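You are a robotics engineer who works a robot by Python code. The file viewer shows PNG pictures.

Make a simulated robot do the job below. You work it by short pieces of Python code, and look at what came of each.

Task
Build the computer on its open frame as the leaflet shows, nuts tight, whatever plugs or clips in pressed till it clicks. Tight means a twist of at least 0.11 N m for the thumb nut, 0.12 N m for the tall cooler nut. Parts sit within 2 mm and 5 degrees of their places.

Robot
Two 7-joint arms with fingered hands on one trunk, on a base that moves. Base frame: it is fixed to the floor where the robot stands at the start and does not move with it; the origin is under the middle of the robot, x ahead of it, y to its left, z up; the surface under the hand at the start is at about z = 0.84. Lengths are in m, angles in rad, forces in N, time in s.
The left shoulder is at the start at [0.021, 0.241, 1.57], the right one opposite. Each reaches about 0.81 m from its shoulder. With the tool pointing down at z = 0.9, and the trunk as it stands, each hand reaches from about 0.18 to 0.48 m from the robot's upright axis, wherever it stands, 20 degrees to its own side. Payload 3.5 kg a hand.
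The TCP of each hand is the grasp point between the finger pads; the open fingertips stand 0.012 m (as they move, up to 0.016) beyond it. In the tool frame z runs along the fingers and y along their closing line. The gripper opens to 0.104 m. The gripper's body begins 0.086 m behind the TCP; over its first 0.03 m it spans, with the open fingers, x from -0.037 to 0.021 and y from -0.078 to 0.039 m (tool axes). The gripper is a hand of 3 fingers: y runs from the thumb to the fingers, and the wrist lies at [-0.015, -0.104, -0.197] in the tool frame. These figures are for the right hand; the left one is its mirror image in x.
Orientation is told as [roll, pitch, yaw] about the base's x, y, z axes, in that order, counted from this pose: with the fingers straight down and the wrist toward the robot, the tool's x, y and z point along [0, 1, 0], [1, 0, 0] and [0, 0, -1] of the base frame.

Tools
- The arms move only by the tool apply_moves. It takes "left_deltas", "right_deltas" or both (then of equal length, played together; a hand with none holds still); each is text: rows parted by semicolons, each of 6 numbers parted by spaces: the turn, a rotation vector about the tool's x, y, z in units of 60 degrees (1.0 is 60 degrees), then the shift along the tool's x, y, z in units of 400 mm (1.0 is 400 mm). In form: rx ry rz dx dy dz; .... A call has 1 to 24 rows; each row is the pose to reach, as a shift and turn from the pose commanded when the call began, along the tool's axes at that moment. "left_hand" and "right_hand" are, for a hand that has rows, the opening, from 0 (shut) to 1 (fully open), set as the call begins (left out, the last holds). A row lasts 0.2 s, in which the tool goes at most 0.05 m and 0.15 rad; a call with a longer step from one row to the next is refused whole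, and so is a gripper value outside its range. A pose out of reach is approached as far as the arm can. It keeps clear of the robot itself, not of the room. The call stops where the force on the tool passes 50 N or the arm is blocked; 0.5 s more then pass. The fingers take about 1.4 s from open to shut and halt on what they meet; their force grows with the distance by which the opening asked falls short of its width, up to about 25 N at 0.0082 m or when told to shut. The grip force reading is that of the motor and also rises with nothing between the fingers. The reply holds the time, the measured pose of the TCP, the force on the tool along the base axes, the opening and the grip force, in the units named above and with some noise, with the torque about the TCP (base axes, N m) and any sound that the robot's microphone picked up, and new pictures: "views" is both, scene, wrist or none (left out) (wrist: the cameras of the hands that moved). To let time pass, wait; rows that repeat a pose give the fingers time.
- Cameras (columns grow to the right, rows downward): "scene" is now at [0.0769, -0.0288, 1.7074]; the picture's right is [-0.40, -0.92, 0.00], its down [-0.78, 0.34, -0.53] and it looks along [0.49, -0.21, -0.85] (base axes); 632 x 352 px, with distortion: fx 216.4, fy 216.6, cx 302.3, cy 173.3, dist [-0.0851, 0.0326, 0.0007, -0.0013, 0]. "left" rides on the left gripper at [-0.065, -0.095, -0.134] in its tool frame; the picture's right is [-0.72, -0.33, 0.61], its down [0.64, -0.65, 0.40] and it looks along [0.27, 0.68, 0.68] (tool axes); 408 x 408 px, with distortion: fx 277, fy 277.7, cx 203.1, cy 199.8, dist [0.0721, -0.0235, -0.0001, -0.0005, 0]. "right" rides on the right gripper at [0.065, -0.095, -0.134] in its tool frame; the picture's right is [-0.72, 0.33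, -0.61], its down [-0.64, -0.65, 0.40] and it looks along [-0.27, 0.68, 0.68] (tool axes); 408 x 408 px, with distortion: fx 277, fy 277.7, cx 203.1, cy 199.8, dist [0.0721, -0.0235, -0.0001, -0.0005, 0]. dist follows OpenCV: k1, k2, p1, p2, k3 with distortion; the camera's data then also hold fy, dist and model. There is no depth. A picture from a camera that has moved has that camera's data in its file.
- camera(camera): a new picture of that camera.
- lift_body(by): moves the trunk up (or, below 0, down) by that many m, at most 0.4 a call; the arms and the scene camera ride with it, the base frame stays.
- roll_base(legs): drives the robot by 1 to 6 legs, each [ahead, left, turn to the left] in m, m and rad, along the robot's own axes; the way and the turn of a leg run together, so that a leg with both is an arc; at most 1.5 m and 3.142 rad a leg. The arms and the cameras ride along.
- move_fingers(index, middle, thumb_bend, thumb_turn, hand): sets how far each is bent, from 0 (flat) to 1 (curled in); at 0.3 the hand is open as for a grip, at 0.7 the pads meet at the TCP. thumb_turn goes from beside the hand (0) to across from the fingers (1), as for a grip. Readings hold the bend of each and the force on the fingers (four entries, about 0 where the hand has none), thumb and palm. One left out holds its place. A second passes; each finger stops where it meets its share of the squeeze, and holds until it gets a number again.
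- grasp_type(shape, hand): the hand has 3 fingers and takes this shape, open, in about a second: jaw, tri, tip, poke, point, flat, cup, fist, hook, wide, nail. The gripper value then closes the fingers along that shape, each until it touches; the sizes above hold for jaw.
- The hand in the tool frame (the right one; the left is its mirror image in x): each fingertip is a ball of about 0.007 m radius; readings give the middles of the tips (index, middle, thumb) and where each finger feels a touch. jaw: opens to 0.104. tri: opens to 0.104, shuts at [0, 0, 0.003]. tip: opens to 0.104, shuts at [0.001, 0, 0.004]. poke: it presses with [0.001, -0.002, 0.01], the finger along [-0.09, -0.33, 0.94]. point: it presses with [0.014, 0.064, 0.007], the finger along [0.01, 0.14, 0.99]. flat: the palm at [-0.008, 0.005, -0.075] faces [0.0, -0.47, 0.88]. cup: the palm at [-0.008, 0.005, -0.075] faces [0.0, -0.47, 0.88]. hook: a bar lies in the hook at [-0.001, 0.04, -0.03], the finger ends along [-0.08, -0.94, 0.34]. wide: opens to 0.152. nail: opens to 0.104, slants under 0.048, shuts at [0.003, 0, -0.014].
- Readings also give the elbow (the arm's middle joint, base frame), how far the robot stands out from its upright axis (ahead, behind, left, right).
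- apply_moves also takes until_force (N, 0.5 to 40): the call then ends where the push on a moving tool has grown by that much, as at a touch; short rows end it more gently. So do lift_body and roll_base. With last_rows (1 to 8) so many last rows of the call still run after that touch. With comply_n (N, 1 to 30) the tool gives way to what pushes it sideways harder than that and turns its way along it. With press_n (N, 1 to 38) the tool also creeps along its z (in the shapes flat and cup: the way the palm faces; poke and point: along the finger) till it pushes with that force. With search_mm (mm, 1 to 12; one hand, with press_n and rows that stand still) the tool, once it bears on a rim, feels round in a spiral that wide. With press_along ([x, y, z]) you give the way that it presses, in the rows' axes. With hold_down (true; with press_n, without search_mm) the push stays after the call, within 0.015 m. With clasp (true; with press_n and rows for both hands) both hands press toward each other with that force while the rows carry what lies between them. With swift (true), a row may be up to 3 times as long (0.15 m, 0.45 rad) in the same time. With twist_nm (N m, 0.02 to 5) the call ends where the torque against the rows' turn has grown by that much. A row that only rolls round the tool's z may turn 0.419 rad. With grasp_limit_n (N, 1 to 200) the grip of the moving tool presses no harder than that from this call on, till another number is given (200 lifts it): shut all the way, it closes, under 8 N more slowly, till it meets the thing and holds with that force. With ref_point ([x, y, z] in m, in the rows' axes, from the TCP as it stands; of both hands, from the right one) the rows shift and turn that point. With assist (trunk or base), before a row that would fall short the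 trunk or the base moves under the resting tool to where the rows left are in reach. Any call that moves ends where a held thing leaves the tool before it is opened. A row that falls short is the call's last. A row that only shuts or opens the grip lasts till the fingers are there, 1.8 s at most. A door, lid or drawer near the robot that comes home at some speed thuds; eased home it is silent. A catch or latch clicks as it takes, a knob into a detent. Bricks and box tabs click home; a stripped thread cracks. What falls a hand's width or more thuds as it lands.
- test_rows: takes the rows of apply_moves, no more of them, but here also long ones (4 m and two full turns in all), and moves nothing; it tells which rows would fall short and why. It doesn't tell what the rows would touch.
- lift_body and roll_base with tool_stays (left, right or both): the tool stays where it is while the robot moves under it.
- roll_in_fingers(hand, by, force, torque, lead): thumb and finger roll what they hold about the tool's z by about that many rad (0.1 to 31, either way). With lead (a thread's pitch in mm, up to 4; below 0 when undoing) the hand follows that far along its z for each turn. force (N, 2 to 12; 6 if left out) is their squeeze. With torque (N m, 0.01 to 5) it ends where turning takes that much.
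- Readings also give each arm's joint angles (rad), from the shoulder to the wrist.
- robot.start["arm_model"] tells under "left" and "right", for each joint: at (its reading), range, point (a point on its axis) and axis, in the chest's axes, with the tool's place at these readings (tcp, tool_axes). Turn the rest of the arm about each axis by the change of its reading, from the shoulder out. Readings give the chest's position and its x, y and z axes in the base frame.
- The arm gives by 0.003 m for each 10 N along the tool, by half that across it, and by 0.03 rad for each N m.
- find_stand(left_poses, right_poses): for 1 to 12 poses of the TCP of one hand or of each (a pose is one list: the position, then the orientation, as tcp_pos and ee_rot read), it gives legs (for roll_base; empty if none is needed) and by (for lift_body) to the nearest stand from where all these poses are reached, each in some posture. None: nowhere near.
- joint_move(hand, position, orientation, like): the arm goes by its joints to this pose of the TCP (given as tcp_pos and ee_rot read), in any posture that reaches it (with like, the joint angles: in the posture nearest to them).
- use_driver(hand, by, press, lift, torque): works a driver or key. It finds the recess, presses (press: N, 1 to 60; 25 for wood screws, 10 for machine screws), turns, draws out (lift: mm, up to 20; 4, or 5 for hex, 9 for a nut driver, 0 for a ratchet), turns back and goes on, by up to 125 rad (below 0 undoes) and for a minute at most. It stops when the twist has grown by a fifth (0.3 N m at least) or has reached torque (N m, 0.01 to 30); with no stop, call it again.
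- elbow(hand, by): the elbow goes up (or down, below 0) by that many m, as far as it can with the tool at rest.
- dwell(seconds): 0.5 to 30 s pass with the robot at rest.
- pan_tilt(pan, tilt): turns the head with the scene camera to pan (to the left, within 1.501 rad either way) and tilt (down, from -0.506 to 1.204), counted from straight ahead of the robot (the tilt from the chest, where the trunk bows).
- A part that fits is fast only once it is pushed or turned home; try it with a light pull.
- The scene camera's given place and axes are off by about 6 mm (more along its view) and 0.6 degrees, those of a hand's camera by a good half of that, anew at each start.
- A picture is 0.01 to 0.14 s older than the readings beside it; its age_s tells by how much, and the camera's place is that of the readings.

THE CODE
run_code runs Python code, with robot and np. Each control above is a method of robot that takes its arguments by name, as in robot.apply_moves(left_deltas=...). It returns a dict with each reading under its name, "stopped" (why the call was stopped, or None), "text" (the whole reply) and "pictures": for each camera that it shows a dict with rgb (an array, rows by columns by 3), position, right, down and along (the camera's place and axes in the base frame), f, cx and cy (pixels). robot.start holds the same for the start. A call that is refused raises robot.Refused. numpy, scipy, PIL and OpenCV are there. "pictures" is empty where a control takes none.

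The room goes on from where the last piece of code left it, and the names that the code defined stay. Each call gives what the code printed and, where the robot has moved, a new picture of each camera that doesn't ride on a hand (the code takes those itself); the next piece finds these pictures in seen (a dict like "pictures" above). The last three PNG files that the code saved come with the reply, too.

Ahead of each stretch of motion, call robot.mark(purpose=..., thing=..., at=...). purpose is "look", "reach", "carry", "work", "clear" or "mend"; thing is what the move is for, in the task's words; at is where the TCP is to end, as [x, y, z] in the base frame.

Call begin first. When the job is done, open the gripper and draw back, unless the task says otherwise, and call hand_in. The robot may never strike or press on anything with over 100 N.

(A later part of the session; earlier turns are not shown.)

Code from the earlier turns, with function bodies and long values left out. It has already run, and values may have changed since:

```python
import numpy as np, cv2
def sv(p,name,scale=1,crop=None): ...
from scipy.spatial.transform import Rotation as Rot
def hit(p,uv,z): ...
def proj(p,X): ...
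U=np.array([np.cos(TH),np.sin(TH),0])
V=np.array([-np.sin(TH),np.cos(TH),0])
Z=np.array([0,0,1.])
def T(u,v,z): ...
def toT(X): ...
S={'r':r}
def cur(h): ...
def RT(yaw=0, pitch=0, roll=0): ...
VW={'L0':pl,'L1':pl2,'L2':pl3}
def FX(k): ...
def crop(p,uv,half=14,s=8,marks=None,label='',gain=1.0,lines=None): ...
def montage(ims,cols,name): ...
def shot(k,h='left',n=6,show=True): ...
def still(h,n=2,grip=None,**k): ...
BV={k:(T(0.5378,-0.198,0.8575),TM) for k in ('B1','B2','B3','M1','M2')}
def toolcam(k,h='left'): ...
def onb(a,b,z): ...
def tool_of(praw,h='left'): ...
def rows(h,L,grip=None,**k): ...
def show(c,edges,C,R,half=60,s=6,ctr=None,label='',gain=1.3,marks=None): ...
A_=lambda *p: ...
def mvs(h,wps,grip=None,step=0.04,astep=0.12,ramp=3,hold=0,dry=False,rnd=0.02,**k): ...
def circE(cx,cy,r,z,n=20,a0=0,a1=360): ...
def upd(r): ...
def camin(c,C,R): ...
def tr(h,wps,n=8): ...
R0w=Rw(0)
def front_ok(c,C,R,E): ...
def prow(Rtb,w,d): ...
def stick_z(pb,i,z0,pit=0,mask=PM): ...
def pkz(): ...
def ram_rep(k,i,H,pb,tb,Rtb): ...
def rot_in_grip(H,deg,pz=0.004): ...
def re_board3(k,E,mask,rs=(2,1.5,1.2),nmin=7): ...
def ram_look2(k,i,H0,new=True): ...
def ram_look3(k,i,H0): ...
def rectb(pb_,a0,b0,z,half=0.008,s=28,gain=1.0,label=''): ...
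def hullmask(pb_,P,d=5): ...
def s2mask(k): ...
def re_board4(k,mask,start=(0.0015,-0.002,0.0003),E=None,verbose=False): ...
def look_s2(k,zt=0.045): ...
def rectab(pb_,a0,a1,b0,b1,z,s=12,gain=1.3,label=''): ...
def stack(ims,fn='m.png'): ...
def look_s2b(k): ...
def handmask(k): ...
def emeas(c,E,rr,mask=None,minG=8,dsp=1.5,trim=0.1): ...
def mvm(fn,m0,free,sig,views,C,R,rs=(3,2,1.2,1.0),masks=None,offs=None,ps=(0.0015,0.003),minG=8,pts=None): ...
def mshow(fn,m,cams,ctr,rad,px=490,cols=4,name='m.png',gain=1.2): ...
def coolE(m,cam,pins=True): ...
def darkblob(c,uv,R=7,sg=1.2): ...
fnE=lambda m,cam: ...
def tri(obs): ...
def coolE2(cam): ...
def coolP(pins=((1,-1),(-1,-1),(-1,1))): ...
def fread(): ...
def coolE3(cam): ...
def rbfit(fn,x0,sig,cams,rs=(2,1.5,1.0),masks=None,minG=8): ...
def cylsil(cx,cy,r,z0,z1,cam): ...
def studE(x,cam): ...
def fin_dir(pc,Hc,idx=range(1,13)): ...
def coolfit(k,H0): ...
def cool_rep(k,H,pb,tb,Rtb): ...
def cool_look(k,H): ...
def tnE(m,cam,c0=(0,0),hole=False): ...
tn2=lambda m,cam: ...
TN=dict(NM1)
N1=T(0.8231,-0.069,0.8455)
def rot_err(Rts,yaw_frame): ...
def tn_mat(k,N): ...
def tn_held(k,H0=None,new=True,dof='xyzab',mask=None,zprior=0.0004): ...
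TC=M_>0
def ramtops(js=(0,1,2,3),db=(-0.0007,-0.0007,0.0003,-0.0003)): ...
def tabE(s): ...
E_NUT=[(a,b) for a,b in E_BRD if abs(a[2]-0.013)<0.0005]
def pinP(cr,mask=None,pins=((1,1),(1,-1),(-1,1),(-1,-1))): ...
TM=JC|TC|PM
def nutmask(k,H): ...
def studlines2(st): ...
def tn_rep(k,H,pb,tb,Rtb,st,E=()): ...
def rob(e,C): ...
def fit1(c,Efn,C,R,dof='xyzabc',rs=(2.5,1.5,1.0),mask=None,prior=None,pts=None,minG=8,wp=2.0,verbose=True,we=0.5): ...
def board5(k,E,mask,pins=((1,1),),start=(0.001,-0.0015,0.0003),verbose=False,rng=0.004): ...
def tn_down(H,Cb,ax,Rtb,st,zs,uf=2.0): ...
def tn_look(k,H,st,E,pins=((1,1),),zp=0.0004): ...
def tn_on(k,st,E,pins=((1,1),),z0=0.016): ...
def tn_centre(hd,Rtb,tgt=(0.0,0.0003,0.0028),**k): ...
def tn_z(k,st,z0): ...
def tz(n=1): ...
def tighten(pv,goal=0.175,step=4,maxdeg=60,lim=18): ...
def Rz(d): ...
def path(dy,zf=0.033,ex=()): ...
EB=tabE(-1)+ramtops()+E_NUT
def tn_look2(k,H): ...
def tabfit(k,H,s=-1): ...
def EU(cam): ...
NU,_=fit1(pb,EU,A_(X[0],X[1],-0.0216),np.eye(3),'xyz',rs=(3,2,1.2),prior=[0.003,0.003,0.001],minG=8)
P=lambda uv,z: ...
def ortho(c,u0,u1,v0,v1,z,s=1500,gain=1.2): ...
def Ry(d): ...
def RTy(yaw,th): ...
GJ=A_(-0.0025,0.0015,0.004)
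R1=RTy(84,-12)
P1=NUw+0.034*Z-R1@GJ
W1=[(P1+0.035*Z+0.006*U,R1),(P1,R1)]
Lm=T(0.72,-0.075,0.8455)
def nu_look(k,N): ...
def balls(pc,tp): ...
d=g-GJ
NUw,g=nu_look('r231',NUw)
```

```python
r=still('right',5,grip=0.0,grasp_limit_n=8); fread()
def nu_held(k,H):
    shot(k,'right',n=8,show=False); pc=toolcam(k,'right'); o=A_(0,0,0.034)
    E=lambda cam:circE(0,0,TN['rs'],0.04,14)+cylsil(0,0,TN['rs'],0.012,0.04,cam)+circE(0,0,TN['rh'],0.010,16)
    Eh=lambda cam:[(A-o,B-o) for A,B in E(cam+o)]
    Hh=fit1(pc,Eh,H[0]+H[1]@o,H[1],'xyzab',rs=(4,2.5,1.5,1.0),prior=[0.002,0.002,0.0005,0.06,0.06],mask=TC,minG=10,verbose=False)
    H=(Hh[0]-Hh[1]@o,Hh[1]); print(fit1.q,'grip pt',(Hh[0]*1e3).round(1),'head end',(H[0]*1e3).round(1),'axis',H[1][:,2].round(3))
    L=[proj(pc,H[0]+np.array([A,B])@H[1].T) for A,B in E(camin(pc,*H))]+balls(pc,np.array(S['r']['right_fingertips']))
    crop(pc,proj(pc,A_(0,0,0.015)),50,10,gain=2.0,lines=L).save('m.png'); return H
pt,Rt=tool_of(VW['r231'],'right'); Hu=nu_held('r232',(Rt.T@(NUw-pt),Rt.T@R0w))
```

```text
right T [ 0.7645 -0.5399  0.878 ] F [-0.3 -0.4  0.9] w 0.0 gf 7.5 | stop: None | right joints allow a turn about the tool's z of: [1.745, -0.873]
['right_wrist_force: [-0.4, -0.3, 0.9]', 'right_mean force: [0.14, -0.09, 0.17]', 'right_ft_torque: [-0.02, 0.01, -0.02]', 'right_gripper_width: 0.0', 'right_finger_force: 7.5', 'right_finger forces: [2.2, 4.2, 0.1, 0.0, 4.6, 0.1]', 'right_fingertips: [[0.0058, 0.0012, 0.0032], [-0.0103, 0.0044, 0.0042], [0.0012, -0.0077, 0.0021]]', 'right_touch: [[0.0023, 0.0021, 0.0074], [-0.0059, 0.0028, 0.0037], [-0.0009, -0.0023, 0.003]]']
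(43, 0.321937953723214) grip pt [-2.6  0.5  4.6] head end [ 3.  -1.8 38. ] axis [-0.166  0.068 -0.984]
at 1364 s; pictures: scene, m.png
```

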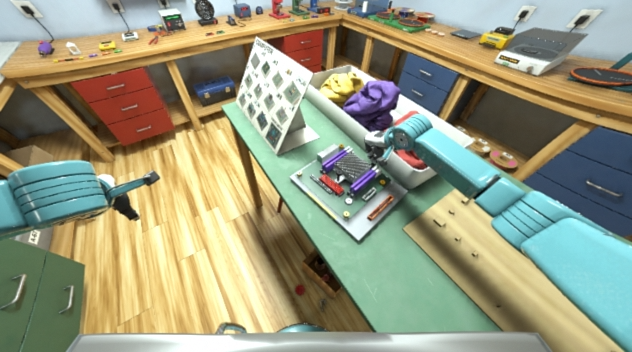

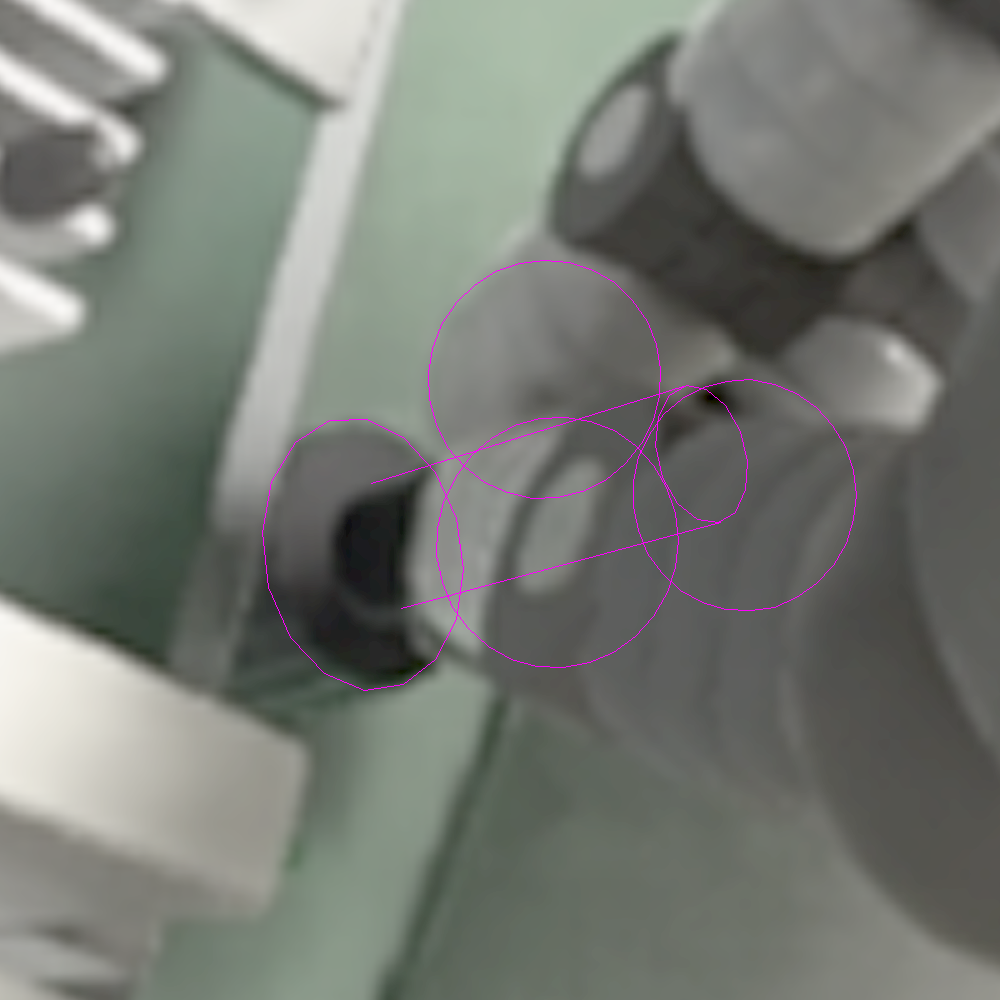

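```python
p,R=cur('right'); R2=RTy(10,-58)
def lowest(R,H):
    th=np.linspace(0,2*np.pi,36); P=np.c_[0.0088*np.cos(th),0.0088*np.sin(th),0*th]; X=(H[0]+P@H[1].T)@R.T; return X[np.argmin(X[:,2])]
lo=lowest(R2,Hu); P2=Lm-lo; print('nut tilt',np.degrees(np.arccos((R2@Hu[1][:,2])[2])).round(1),toT(P2),'cam height',(P2+R2@A_(0.065,-0.095,-0.134))[2]-0.8455)
wps=[(p+0.018*Z,R),(p+0.045*Z+0.006*U,R),(T(0.785,-0.525,0.952),RTy(82,-12)),(T(0.80,-0.44,0.96),RTy(75,-15)),(T(0.79,-0.30,0.955),RTy(53,-26)),(T(0.75,-0.17,0.935),RTy(25,-44)),(P2+0.035*Z,R2),(P2+0.015*Z,R2)]
if mvs('right',wps,step=0.035,dry=True):
    robot.mark(purpose='mend',thing='second tall cooler nut',at=list(P2))
    mvs('right',wps,step=0.035); fread()
    Hu=nu_held('r233',Hu); sv(VW['r233'],'l.png',3)
```

```text
nut tilt 48.6 [ 0.7232 -0.0997  0.8748] cam height 0.04519776545774812
rows 20 max step 0.035 0.120 every row is in reach
right T [ 0.7864 -0.5169  0.945 ] F [ 0.6 -0.1  0.1] w 0.0 gf 8.3 | stop: stopped in row 5 (right hand): the held thing left the tool; the commanded pose is now the measured one | right joints allow a turn about the tool's z of: [2.269, -1.396] / stopped in row 5 (right hand): the held thing left the tool; the commanded pose is now the measured one
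   err mm [  63.2 -417.2   55.2] deg 83.07
['right_wrist_force: [0.5, -0.3, 0.1]', 'right_ft_torque: [-0.02, -0.01, -0.01]', 'right_gripper_width: 0.0', 'right_finger_force: 8.3', 'right_finger forces: [0.1, 0.1, 0.0, 0.0, 0.0, 0.1]', 'right_fingertips: [[0.0053, 0.0012, 0.0041], [-0.0112, 0.0019, 0.0026], [-0.0002, -0.0043, 0.0025]]']
(32, 0.19844232385957536) grip pt [-1.7 -1.4  4.4] head end [ 4.7  0.9 37.7] axis [-0.19  -0.068 -0.979]
at 1365 s; pictures: scene, m.png, l.png
```

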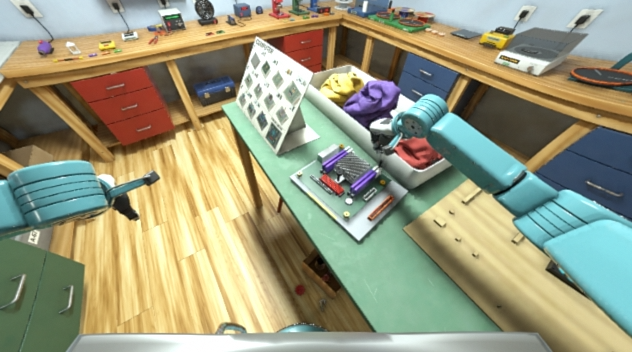

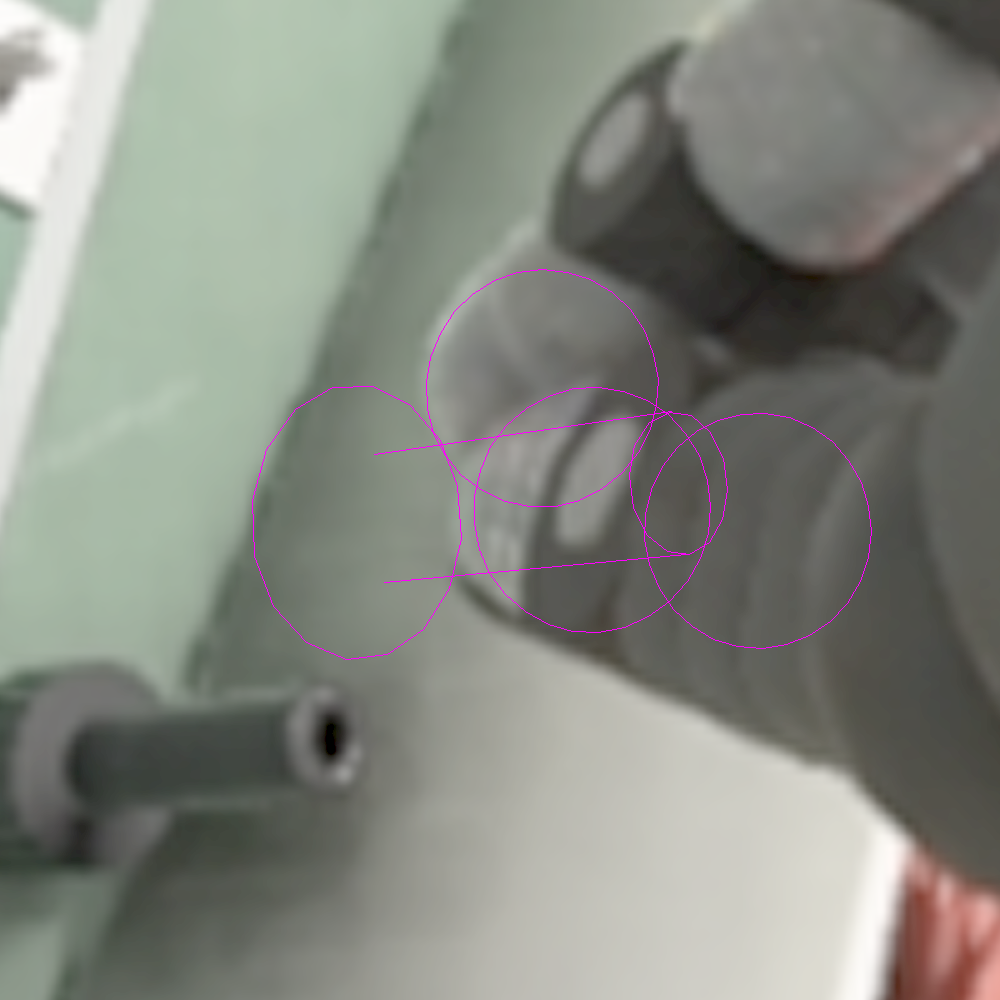

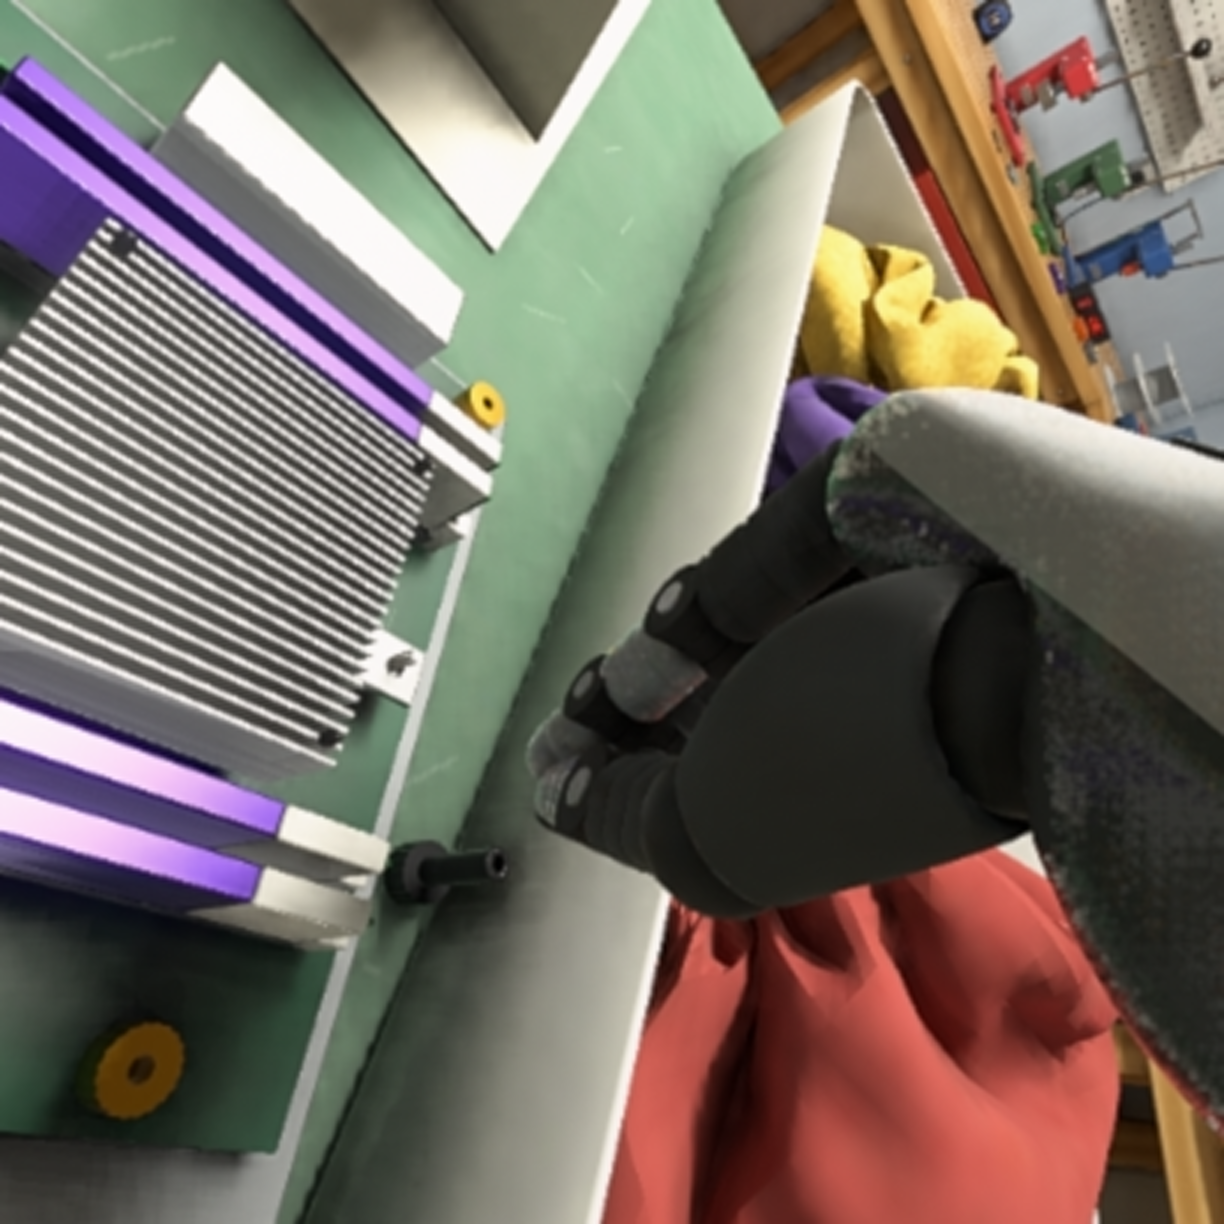

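```python
k='r234'; shot(k,'right',n=8,show=False); pb,tb,Rtb=board5(k,EB,TM,pins=(),start=(0.001,0.0003,0.0005))
X=hit(pb,A_(495/3,863/3,0)[:2],0.0184); print('foot',X*1e3)
EU2=lambda cam:circE(0,0,TN['rs'],0.04,14)+cylsil(0,0,TN['rs'],0.014,0.04,cam)+circE(0,0,TN['rh'],0.010,16)+cylsil(0,0,TN['rh'],0,0.010,cam)
NU,RU=fit1(pb,EU2,A_(X[0],X[1],-0.0216),np.eye(3),'xyz',rs=(3,2,1.2),prior=[0.003,0.003,0.001],minG=8); print(NU*1e3,toT(onb(*NU)))
montage([show(pb,EU2(camin(pb,NU,np.eye(3))),NU,np.eye(3),40,11,ctr=(0,0,0.02),gain=2.2),crop(pb,proj(pb,NU+0.02*Z),40,11,gain=2.2)],2,'m.png')
```

```text
board5 (1014, 0.2259076542832936) [1.4 1.  2.6] [0.11 0.01 0.13]
foot [-137.5173   43.1246   18.4   ]
fit1 n 68 med 0.32 pts [] shift [-0.9 -0.4 -0.2] turn [0. 0. 0.] edges [0.4, 0.3, -0.0, -0.6, -0.6, -0.5, -0.5, -1.2, 0.4, 0.4, 0.6, -0.2, 0.1, 0.0, -0.1, -0.2, -0.0, 0.2, 0.4, 0.1, -0.1, 0.0, 0.3, 0.6, -0.1, -0.2, -0.1]
[-138.4021   42.7449  -21.8389] [ 0.7495 -0.52    0.8396]
at 1365 s; pictures: m.png
```

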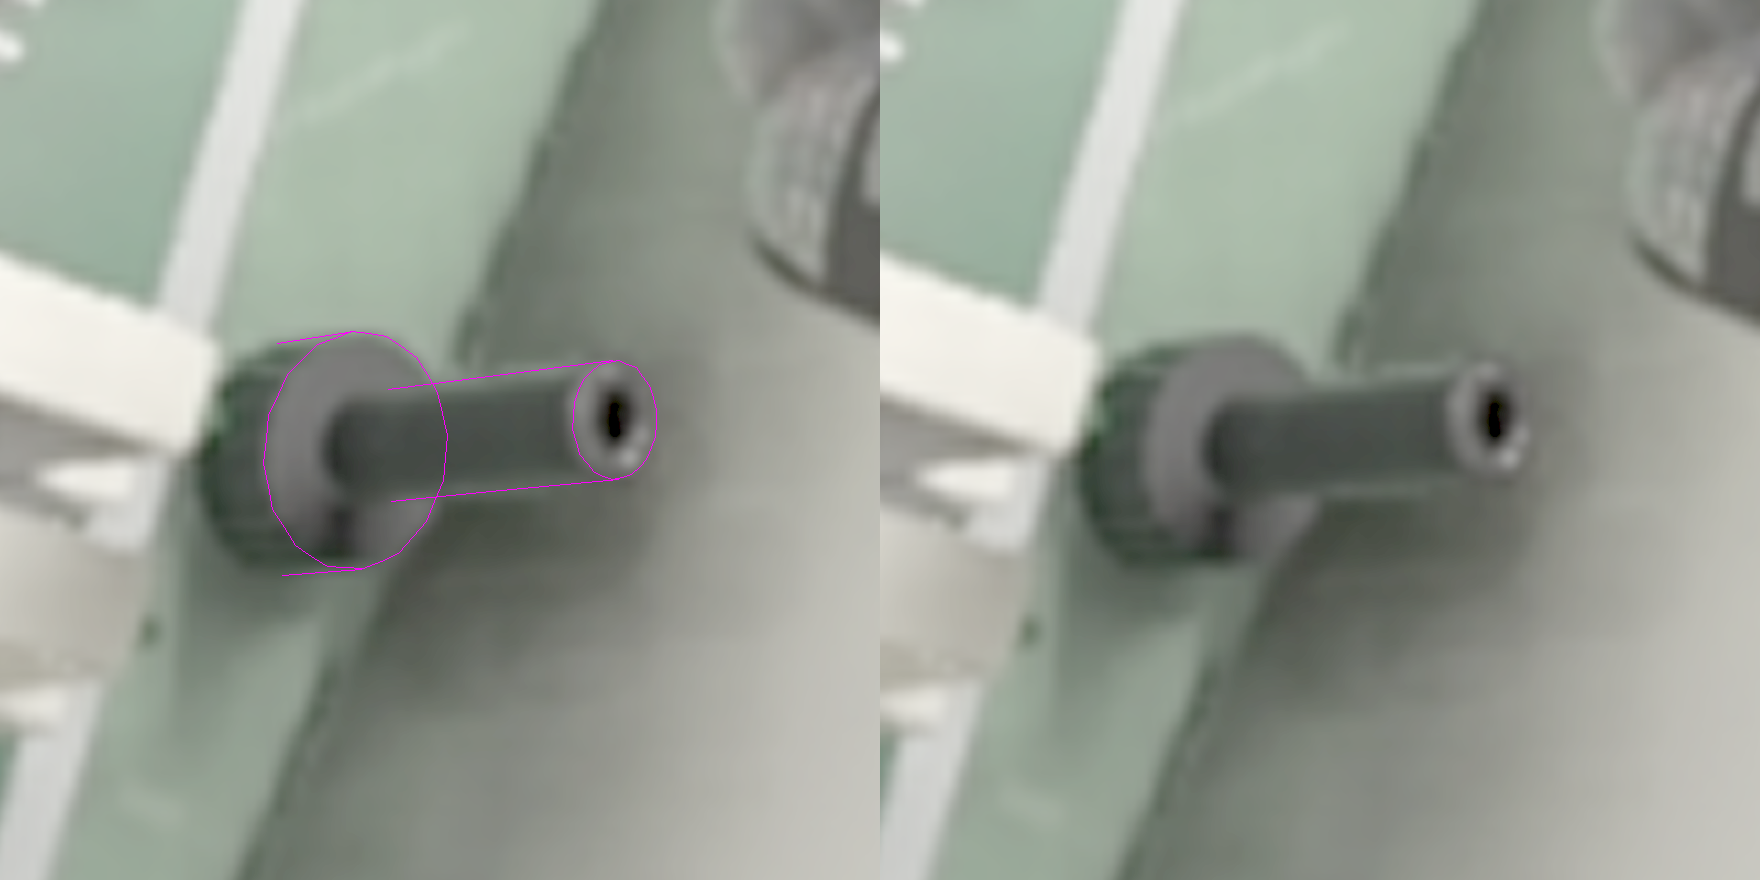

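```python
H=(A_(0.0002,0,0.0385),np.diag([1.,-1,-1]))
for kk in('r210','r211','r212','r213','r214'):
    print(kk,end=' '); H=tn_held(kk,H,new=False)
print(type(VW['r210']),[x for x in VW['r210'].keys()])
ims=[]
for kk in('r209','r210','r59','r31'):
    if kk in VW: pc=toolcam(kk,'right'); ims.append(crop(pc,proj(pc,A_(0,0,-0.005)),60,8,gain=1.8,label=kk))
montage(ims,2,'m.png')
print(robot.start['arm_model']['right'].keys() if isinstance(robot.start['arm_model']['right'],dict) else '')
```

```text
r210 nut head in tool [0.1 1.2 3.5] foot [ 0.4 -0.9 38.5] tilt [3.4 0.3 0. ]
r211 nut head in tool [-0.5  0.7  3.6] foot [-0.6 -0.9 38.5] tilt [ 2.6 -0.2 -0. ]
r212 nut head in tool [-0.6  0.7  3.6] foot [-0.6 -0.8 38.6] tilt [ 2.5  0.  -0. ]
r213 nut head in tool [-0.7  0.8  3.6] foot [-0.7 -0.8 38.6] tilt [ 2.8 -0.1 -0. ]
r214 nut head in tool [-0.5  1.2  3.7] foot [-0.1 -0.6 38.7] tilt [2.9 0.6 0. ]
<class 'dict'> ['position', 'right', 'down', 'along', 'f', 'cx', 'cy', 'fy', 'dist', 'model', 'age_s', 'rgb']
dict_keys(['at', 'range', 'point', 'axis', 'slides', 'tcp', 'tool_axes'])
at 1365 s; pictures: m.png
```

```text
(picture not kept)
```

```python
NUw=BV['r234'][0]+BV['r234'][1]@NU; NUw[2]=0.8398
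GT=A_(0.0006,-0.0005,0.004); HG=0.029
R1=RTy(86,-20); P1=NUw+HG*Z-R1@GT; print(toT(P1), tr('right',[(P1-0.034*R1[:,2],R1),(P1,R1)])[1][:60])
robot.mark(purpose='mend',thing='second tall cooler nut',at=list(P1))
upd(robot.grasp_type(shape='tip',hand='right'))
mvs('right',[(P1-0.036*R1[:,2],R1)],step=0.012,grip=0.24,hold=1); fread()
def nu_look(k,N,hg=HG,new=True):
    if new: shot(k,'right',n=8,show=False)
    c=FX(k); pc=toolcam(k,'right')
    C,_=fit1(c,EU2,N,R0w,'xyz',rs=(5,3,2,1.2),prior=[0.003,0.003,0.001],minG=8,mask=None,verbose=False)
    pt,Rt=tool_of(VW[k],'right'); g=Rt.T@(C+hg*Z-pt); print(fit1.q,toT(C),'grip point in tool',(g*1e3).round(1))
    tp=np.array(S['r']['right_fingertips'])[[0,2]]; L=[proj(c,C+np.array([A,B])@R0w.T) for A,B in EU2(camin(c,C,R0w))]+balls(pc,tp)
    crop(pc,proj(pc,A_(0,0,0.018)),60,8,gain=2.2,lines=L).save('m.png'); return C,g
NUw,g=nu_look('r235',NUw)
```

```text
[ 0.7514 -0.5196  0.8728] every row is in reach
right fingertips at the last pose, as 
right T [ 0.7628 -0.5195  0.9046] F [-0.7 -0.2 -0.2] w 0.0266 gf 0.1 | stop: None | right joints allow a turn about the tool's z of: [2.094, -1.396]
   err mm [-0.9  0.9 -2. ] deg 0.31
['right_wrist_force: [-0.7, 0.0, -0.2]', 'right_ft_torque: [0.02, 0.01, -0.03]', 'right_gripper_width: 0.0266', 'right_finger_force: 0.1', 'right_finger forces: [0.0, 0.0, 0.0, 0.0, 0.0, 0.0]', 'right_fingertips: [[0.0009, 0.0175, 0.0029], [-0.0089, -0.0042, -0.0485], [-0.0002, -0.0205, 0.0031]]']
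(83, 0.38650931059238636) [ 0.7489 -0.5201  0.8394] grip point in tool [-0.3  2.3 40.7]
at 1368 s; pictures: scene, m.png
```

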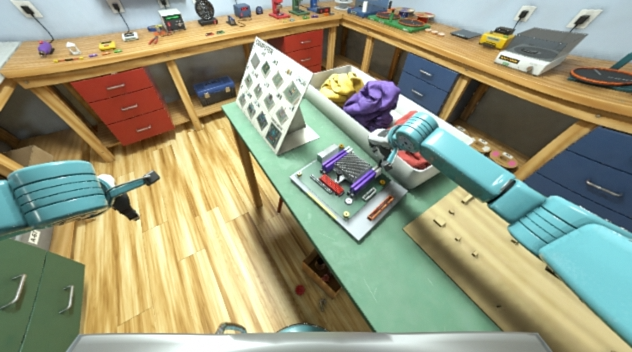

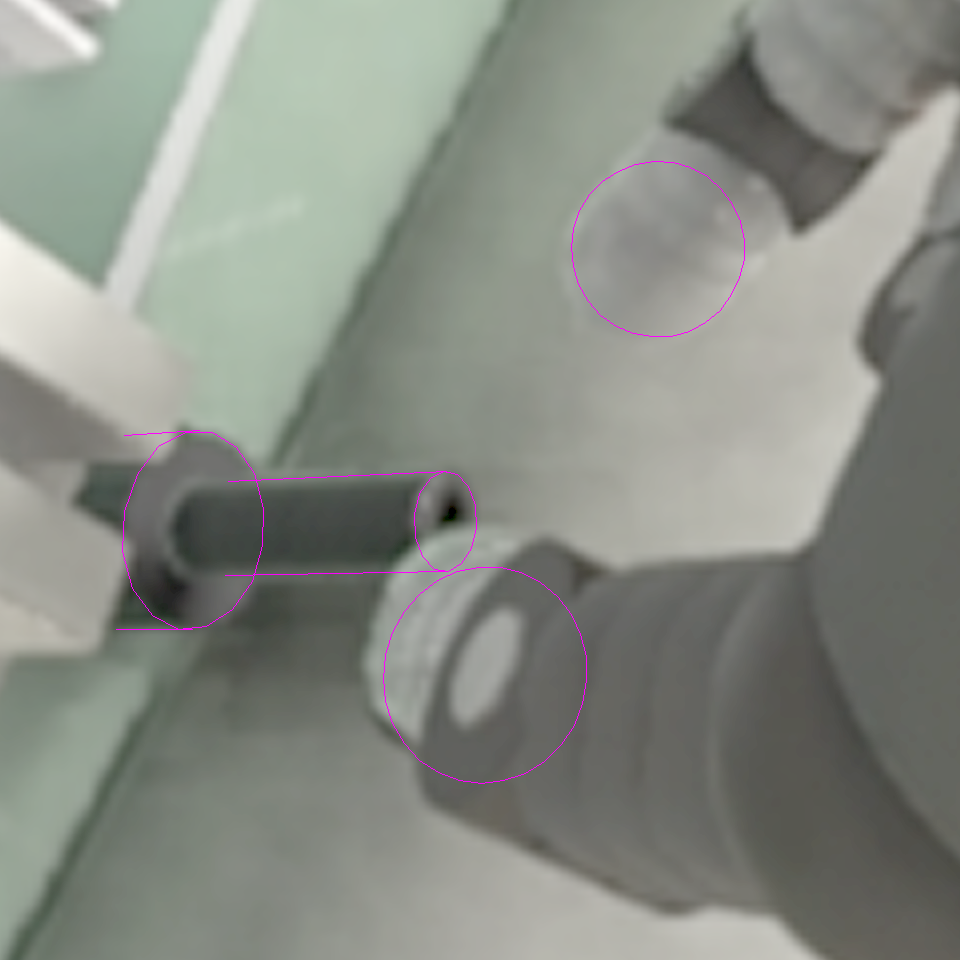

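```python
GT=A_(0.0006,-0.0003,0.004); d=g-GT
rows('right',[(0,0,0,d[0]*min(1,2*t),d[1]*min(1,2*t),d[2]*t) for t in(0.14,0.28,0.42,0.56,0.7,0.82,0.92,1,1)],until_force=3); fread()
NUw,g=nu_look('r236',NUw)
def nu_x(g):
    ax=Ry(20)@A_(0,0,-1.)   # shank direction (up) in the tool
    t=(0.004-g[2])/ax[2]; q=g+t*ax; print('axis at ball level',(q*1e3).round(1),'height',round((HG+t)*1e3,1)); return q
q=nu_x(g)
```

```text
right T [ 0.7494 -0.5217  0.8715] F [ 0.6  0.6 -1.1] w 0.0227 gf 0.1 | stop: None | right joints allow a turn about the tool's z of: [1.92, -1.222]
['right_wrist_force: [0.8, 0.4, -1.1]', 'right_ft_torque: [0.02, 0.01, 0.01]', 'right_gripper_width: 0.0227', 'right_finger_force: 0.1', 'right_finger forces: [0.0, 0.0, 0.0, 0.0, 0.1, 0.0]', 'right_fingertips: [[0.0004, 0.0189, 0.004], [-0.0089, -0.0036, -0.0477], [0.0001, -0.0219, 0.0031]]']
(96, 0.3956551552400085) [ 0.7469 -0.5199  0.8383] grip point in tool [-0.1 -0.   6.1]
axis at ball level [-0.9 -0.   4. ] height 31.2
at 1371 s; pictures: scene, m.png
```

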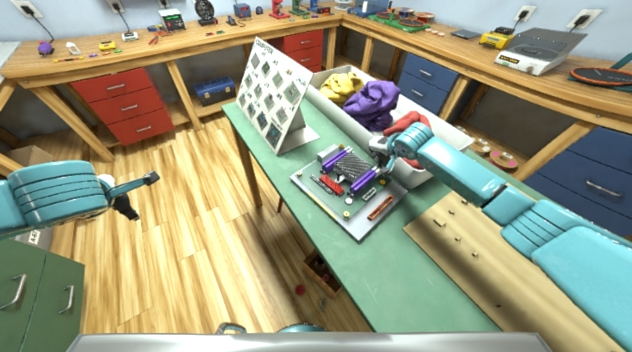

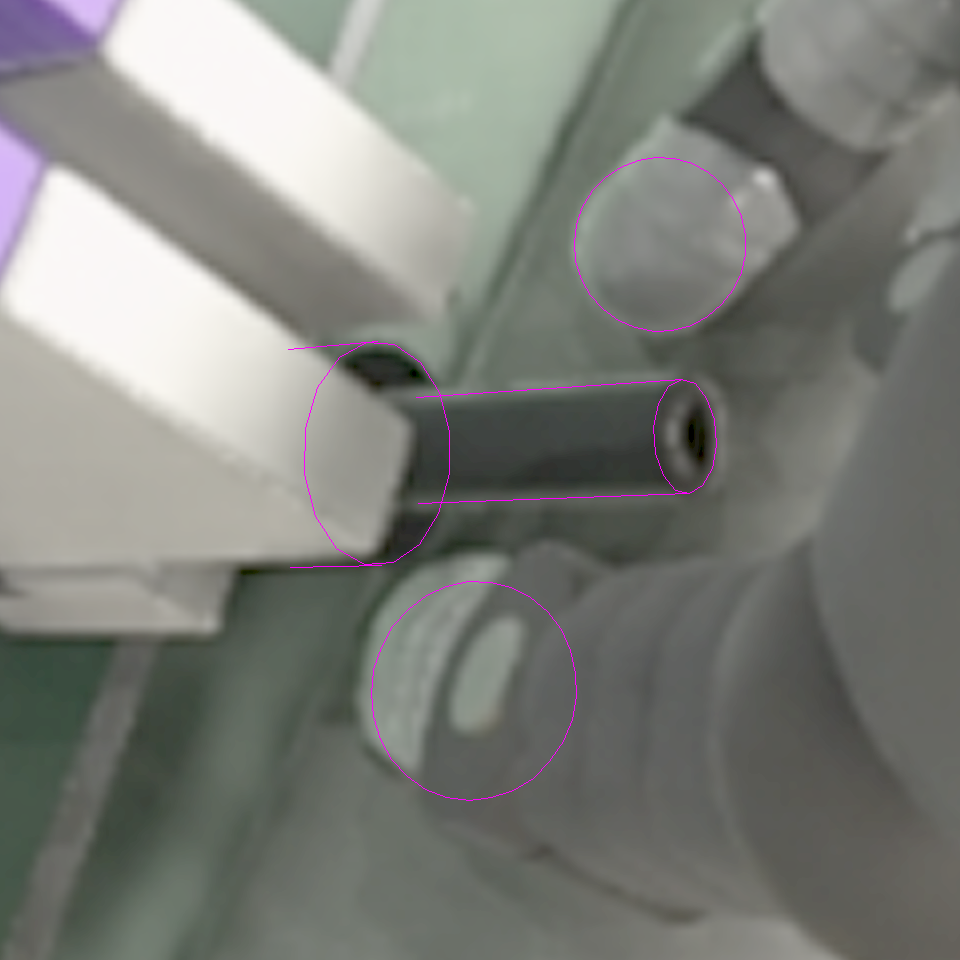

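```python
EB2=tabE(-1)+ramtops()+E_NUT
res={}
for kk in('r234','r235','r236'):
    pb,tb,Rtb=board5(kk,EB2,TM,pins=(),start=(0.001,0.0003,0.0005),rng=0.005)
    uv0=proj(pb,NU+A_(0,0,0.04)); uv=darkblob(pb,uv0,R=4,sg=1.2); res[kk]=(pb,uv,tb,Rtb)
    print(kk,uv0.round(1),uv,(hit(pb,uv,0.0184)*1e3).round(1),(tb*1e3).round(1))
X,e=tri([(res[kk][0],res[kk][1]) for kk in res]); print(X*1e3,e)
pb,uv,tb,Rtb=res['r236']
for Xt in(hit(pb,uv,0.0184),A_(*hit(res['r234'][0],res['r234'][1],0.0184))):
    q=nu_x(Rtb.T@(Xt-A_(0,0,0.04-HG)-tb))
show(pb,front_ok(pb,np.zeros(3),np.eye(3),EB2),np.zeros(3),np.eye(3),200,3,ctr=(-0.09,0,0.03),gain=1.3).save('m.png')
```

```text
board5 (1016, 0.22074049301366222) [1.4 1.  2.6] [0.1  0.01 0.13]
r234 [165.7 287.5] [165.673  287.1988] [-138.1   42.6   18.4] [-103.6   39.9   82.1]
board5 (889, 0.24921846913667473) [0.8 0.8 1.6] [0.14 0.03 0.13]
r235 [176.5 269.8] [176.3476 268.5343] [-137.7   42.2   18.4] [-125.3   41.4   43.3]
board5 (757, 0.2658900712909179) [0.2 2.  1.1] [0.03 0.05 0.29]
r236 [206.7 258.6] [207.0455 259.3871] [-138.6   43.2   18.4] [-138.8   41.4   10.3]
[-138.3617   42.5523   18.1609] [[0.03, 0.07], [0.21, 0.94], [-0.31, -1.17]]
axis at ball level [ 1.2 -1.8  4. ] height 27.7
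axis at ball level [ 1.8 -1.3  4. ] height 27.5
at 1371 s; pictures: m.png
```

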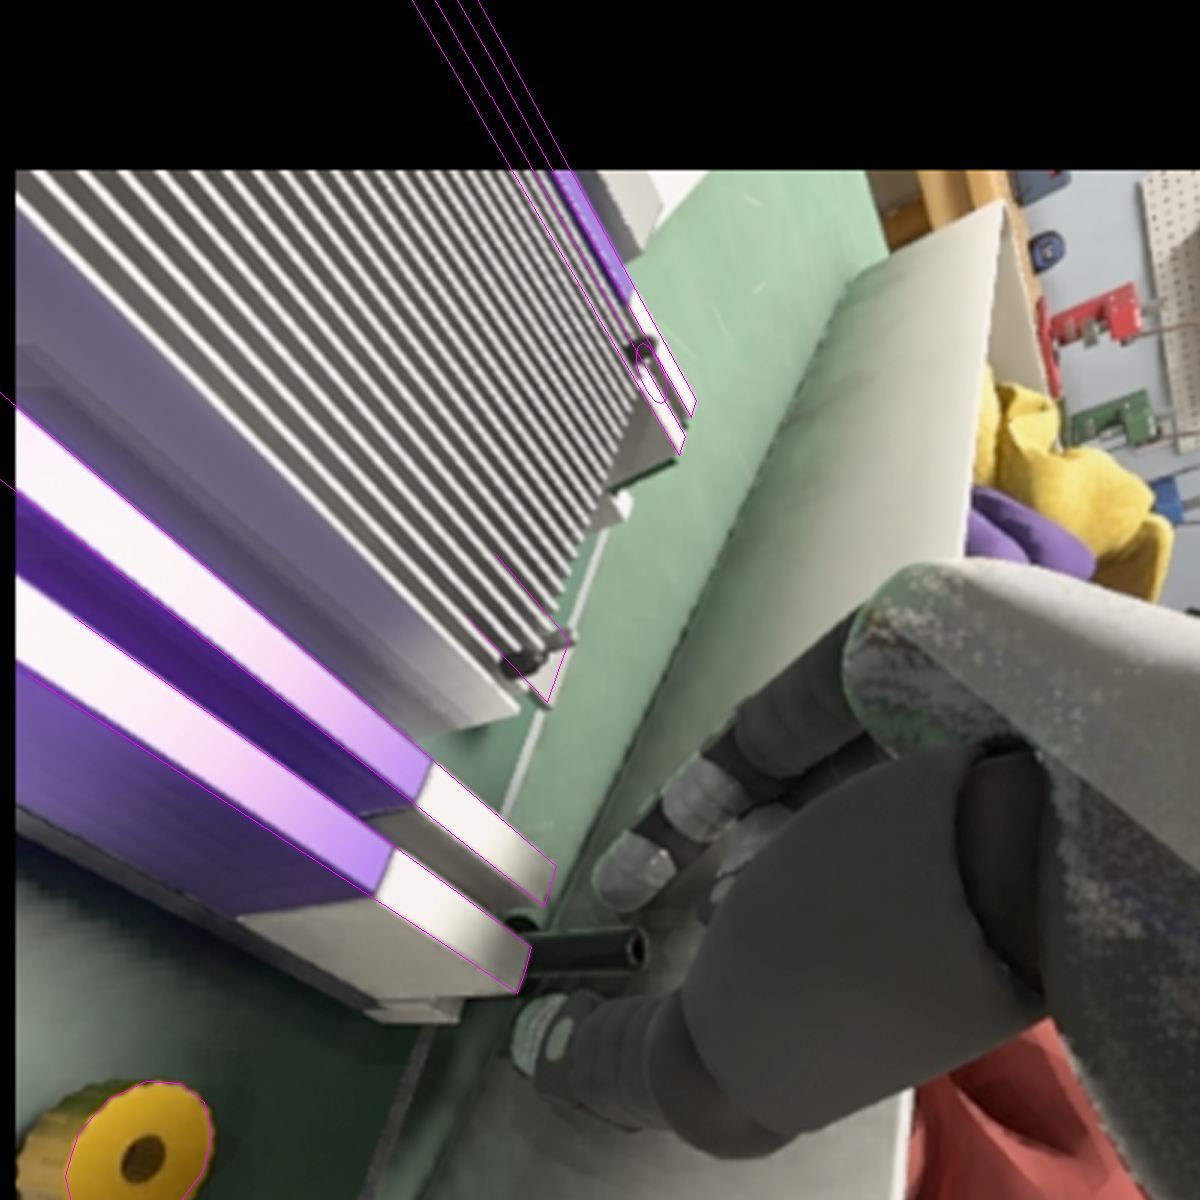

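```python
r=still('right',4,grip=0.0,grasp_limit_n=7); fread()
def touches(n=6):
    L=[];Tp=[]
    for i in range(n):
        r=S['r'] if i==0 else upd(robot.apply_moves(right_deltas='0 0 0 0 0 0'))
        t=r.get('right_touch'); 
        if isinstance(t,str): t=eval(t.replace('-,','None,').replace(' -]',' None]'))
        if t and t[0] is not None and t[2] is not None and not isinstance(t[0],str) and not isinstance(t[2],str): L.append([t[0],t[2]]); Tp.append(np.array(r['right_fingertips'])[[0,2]])
    L=np.array(L,float); Tp=np.array(Tp); print(len(L),'touch-tip',((L-Tp).mean(0)*1e3).round(1).tolist(),'sd',((L-Tp).std(0)*1e3).round(1).tolist(),'tips',(Tp.mean(0)*1e3).round(1).tolist())
print(repr(r.get('right_touch')))
pt,Rt=tool_of(VW['r236'],'right'); Hu=nu_held('r237',(Rtb.T@(A_(-0.1384,0.0429,-0.0216)-tb),Rtb.T))
```

```text
right T [ 0.7491 -0.5215  0.8718] F [ 0.   0.  -0.3] w 0.0015 gf 6.5 | stop: None | right joints allow a turn about the tool's z of: [1.92, -1.222]
['right_wrist_force: [0.0, 0.0, -0.3]', 'right_mean force: [0.03, -0.04, 0.0]', 'right_ft_torque: [0.03, 0.02, 0.01]', 'right_gripper_width: 0.0015', 'right_finger_force: 6.5', 'right_finger forces: [7.0, 0.0, 0.0, 0.0, 7.0, 0.1]', 'right_fingertips: [[0.0015, 0.0087, 0.0048], [-0.0087, -0.004, -0.0539], [-0.0002, -0.0106, 0.0024]]', 'right_touch: [[0.0007, 0.0034, 0.0038], -, [-0.0003, -0.0046, 0.0034]]']
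[[0.0007, 0.0034, 0.0038], None, [-0.0003, -0.0046, 0.0034]]
(57, 0.14229704398487314) grip pt [-0.4 -0.8 -2.2] head end [10. -3. 30.] axis [-0.308  0.067 -0.949]
at 1372 s; pictures: scene, m.png
```

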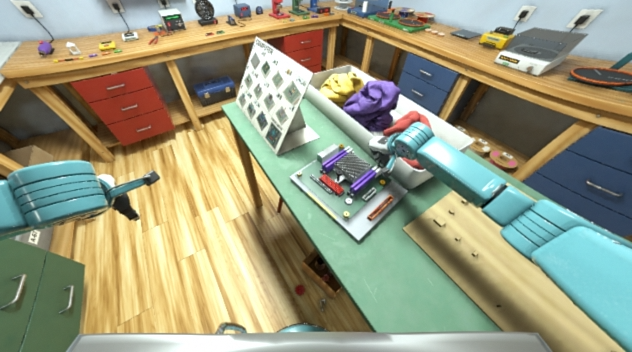

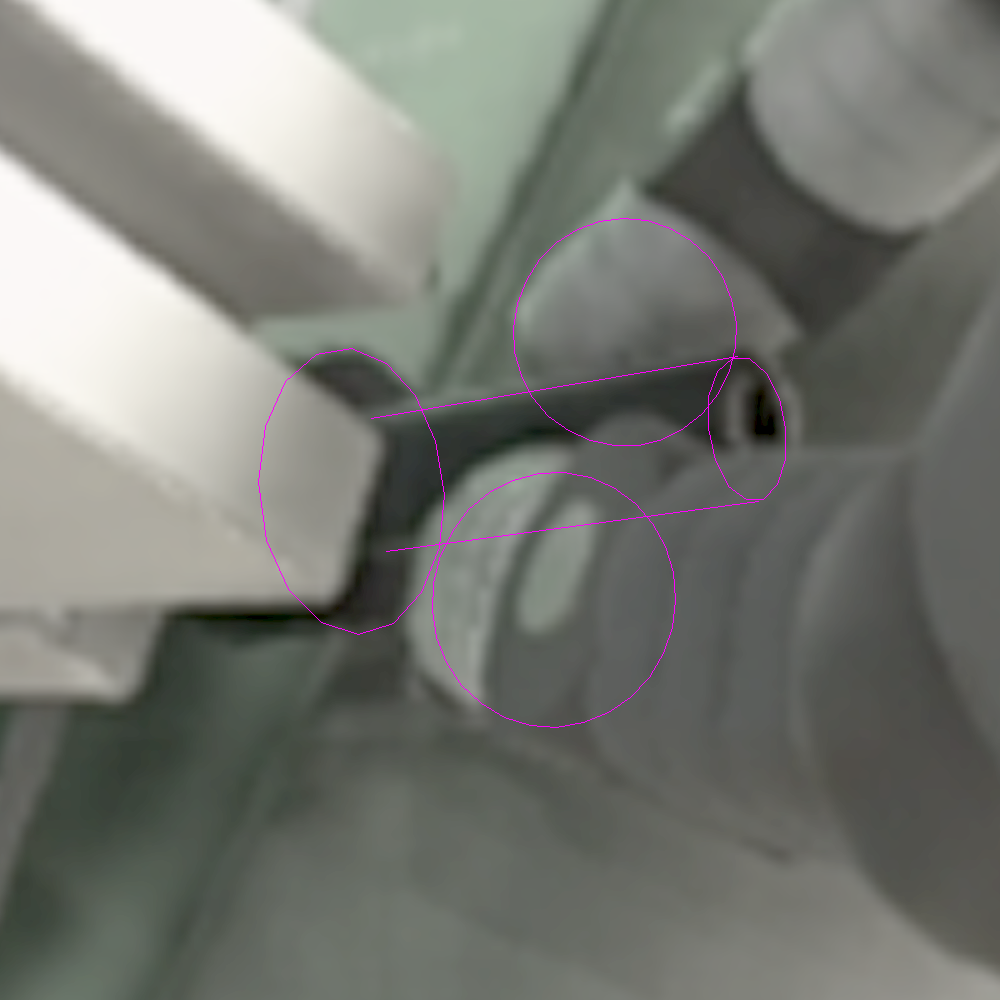

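```python
rows('right',[(0,0,0,0,0,-z) for z in(0.002,0.006,0.011,0.016)]); fread()
Hu0=Hu; Hu=nu_held('r238',Hu)
```

```text
right T [ 0.7547 -0.5222  0.8889] F [0.4 0.4 0.8] w 0.0027 gf 7.6 | stop: None | right joints allow a turn about the tool's z of: [2.094, -1.222]
['right_wrist_force: [0.5, 0.2, 0.8]', 'right_ft_torque: [0.04, 0.0, -0.01]', 'right_gripper_width: 0.0027', 'right_finger_force: 7.6', 'right_finger forces: [7.6, 0.0, 0.0, 0.0, 7.5, 0.1]', 'right_fingertips: [[0.0009, 0.0085, 0.0046], [-0.0091, -0.0036, -0.0584], [-0.0002, -0.0106, 0.0024]]', 'right_touch: [[0.0014, 0.0025, 0.0034], -, [0.0001, -0.0036, 0.003]]']
(60, 0.10863566840283599) grip pt [-1.1 -0.  -2. ] head end [10.9 -3.  29.7] axis [-0.353  0.088 -0.931]
at 1374 s; pictures: scene, m.png
```

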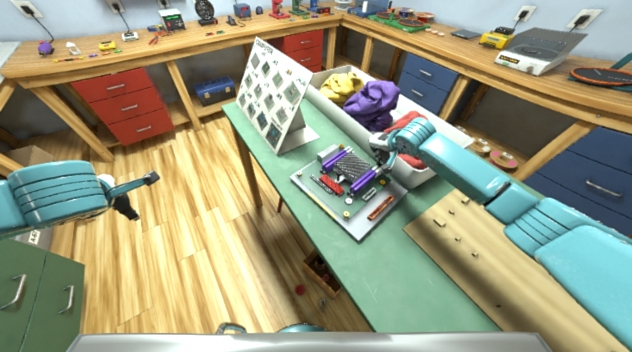

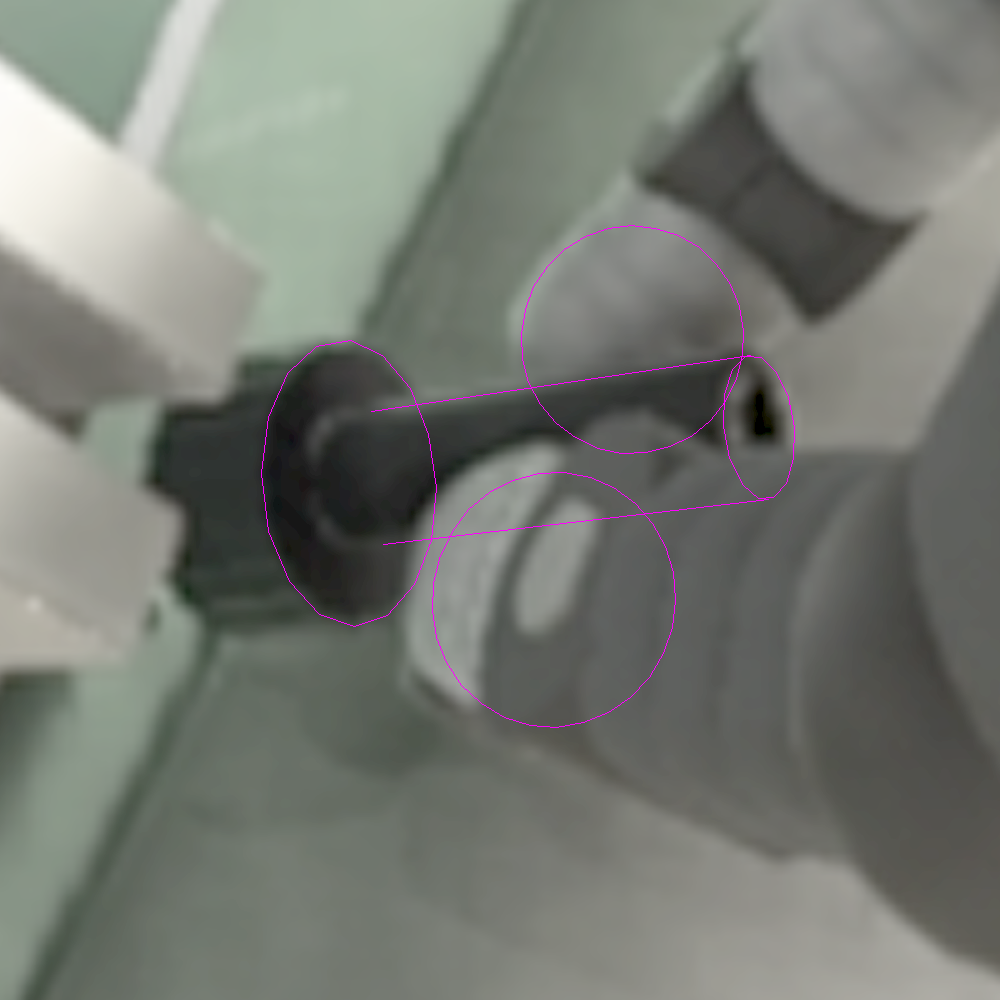

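```python
p,R=cur('right'); R2=RTy(10,-56)
lo=lowest(R2,Hu); P2=Lm-lo; print('nut tilt',np.degrees(np.arccos((R2@Hu[1][:,2])[2])).round(1),toT(P2),'cam height',(P2+R2@A_(0.065,-0.095,-0.134))[2]-0.8455)
wps=[(T(0.768,-0.52,0.928),R),(T(0.779,-0.47,0.945),RTy(80,-21)),(T(0.786,-0.39,0.948),RTy(68,-24)),(T(0.78,-0.29,0.94),RTy(50,-32)),(T(0.75,-0.17,0.92),RTy(24,-47)),(P2+0.03*Z,R2),(P2+0.014*Z,R2)]
if mvs('right',wps,step=0.04,astep=0.13,dry=True):
    robot.mark(purpose='mend',thing='second tall cooler nut',at=list(P2))
    mvs('right',wps,step=0.04,astep=0.13); fread()
    Hu=nu_held('r239',Hu); sv(VW['r239'],'l.png',3)
```

```text
nut tilt 35.6 [ 0.7202 -0.0866  0.8763] cam height 0.051842360699007384
rows 16 max step 0.040 0.130 every row is in reach
right T [ 0.7201 -0.0862  0.8865] F [-0.  -0.2  0.1] w 0.0021 gf 6.7 | stop: None | right joints allow a turn about the tool's z of: [0.698, -3.665]
   err mm [-0.2  0.4 -3.8] deg 0.38
['right_wrist_force: [-0.1, -0.2, 0.1]', 'right_ft_torque: [-0.03, -0.02, 0.0]', 'right_gripper_width: 0.0021', 'right_finger_force: 6.7', 'right_finger forces: [6.7, 0.0, 0.0, 0.0, 6.5, 0.1]', 'right_fingertips: [[0.0009, 0.0085, 0.0046], [-0.0091, -0.0036, -0.0584], [0.0011, -0.0106, 0.003]]', 'right_touch: [[0.0013, 0.0042, 0.0042], -, [0.0008, -0.0055, 0.0033]]']
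(58, 0.2066200493092864) grip pt [-0.8  0.4 -2.2] head end [13.2 -2.3 28.7] axis [-0.411  0.081 -0.908]
at 1377 s; pictures: scene, m.png, l.png
```

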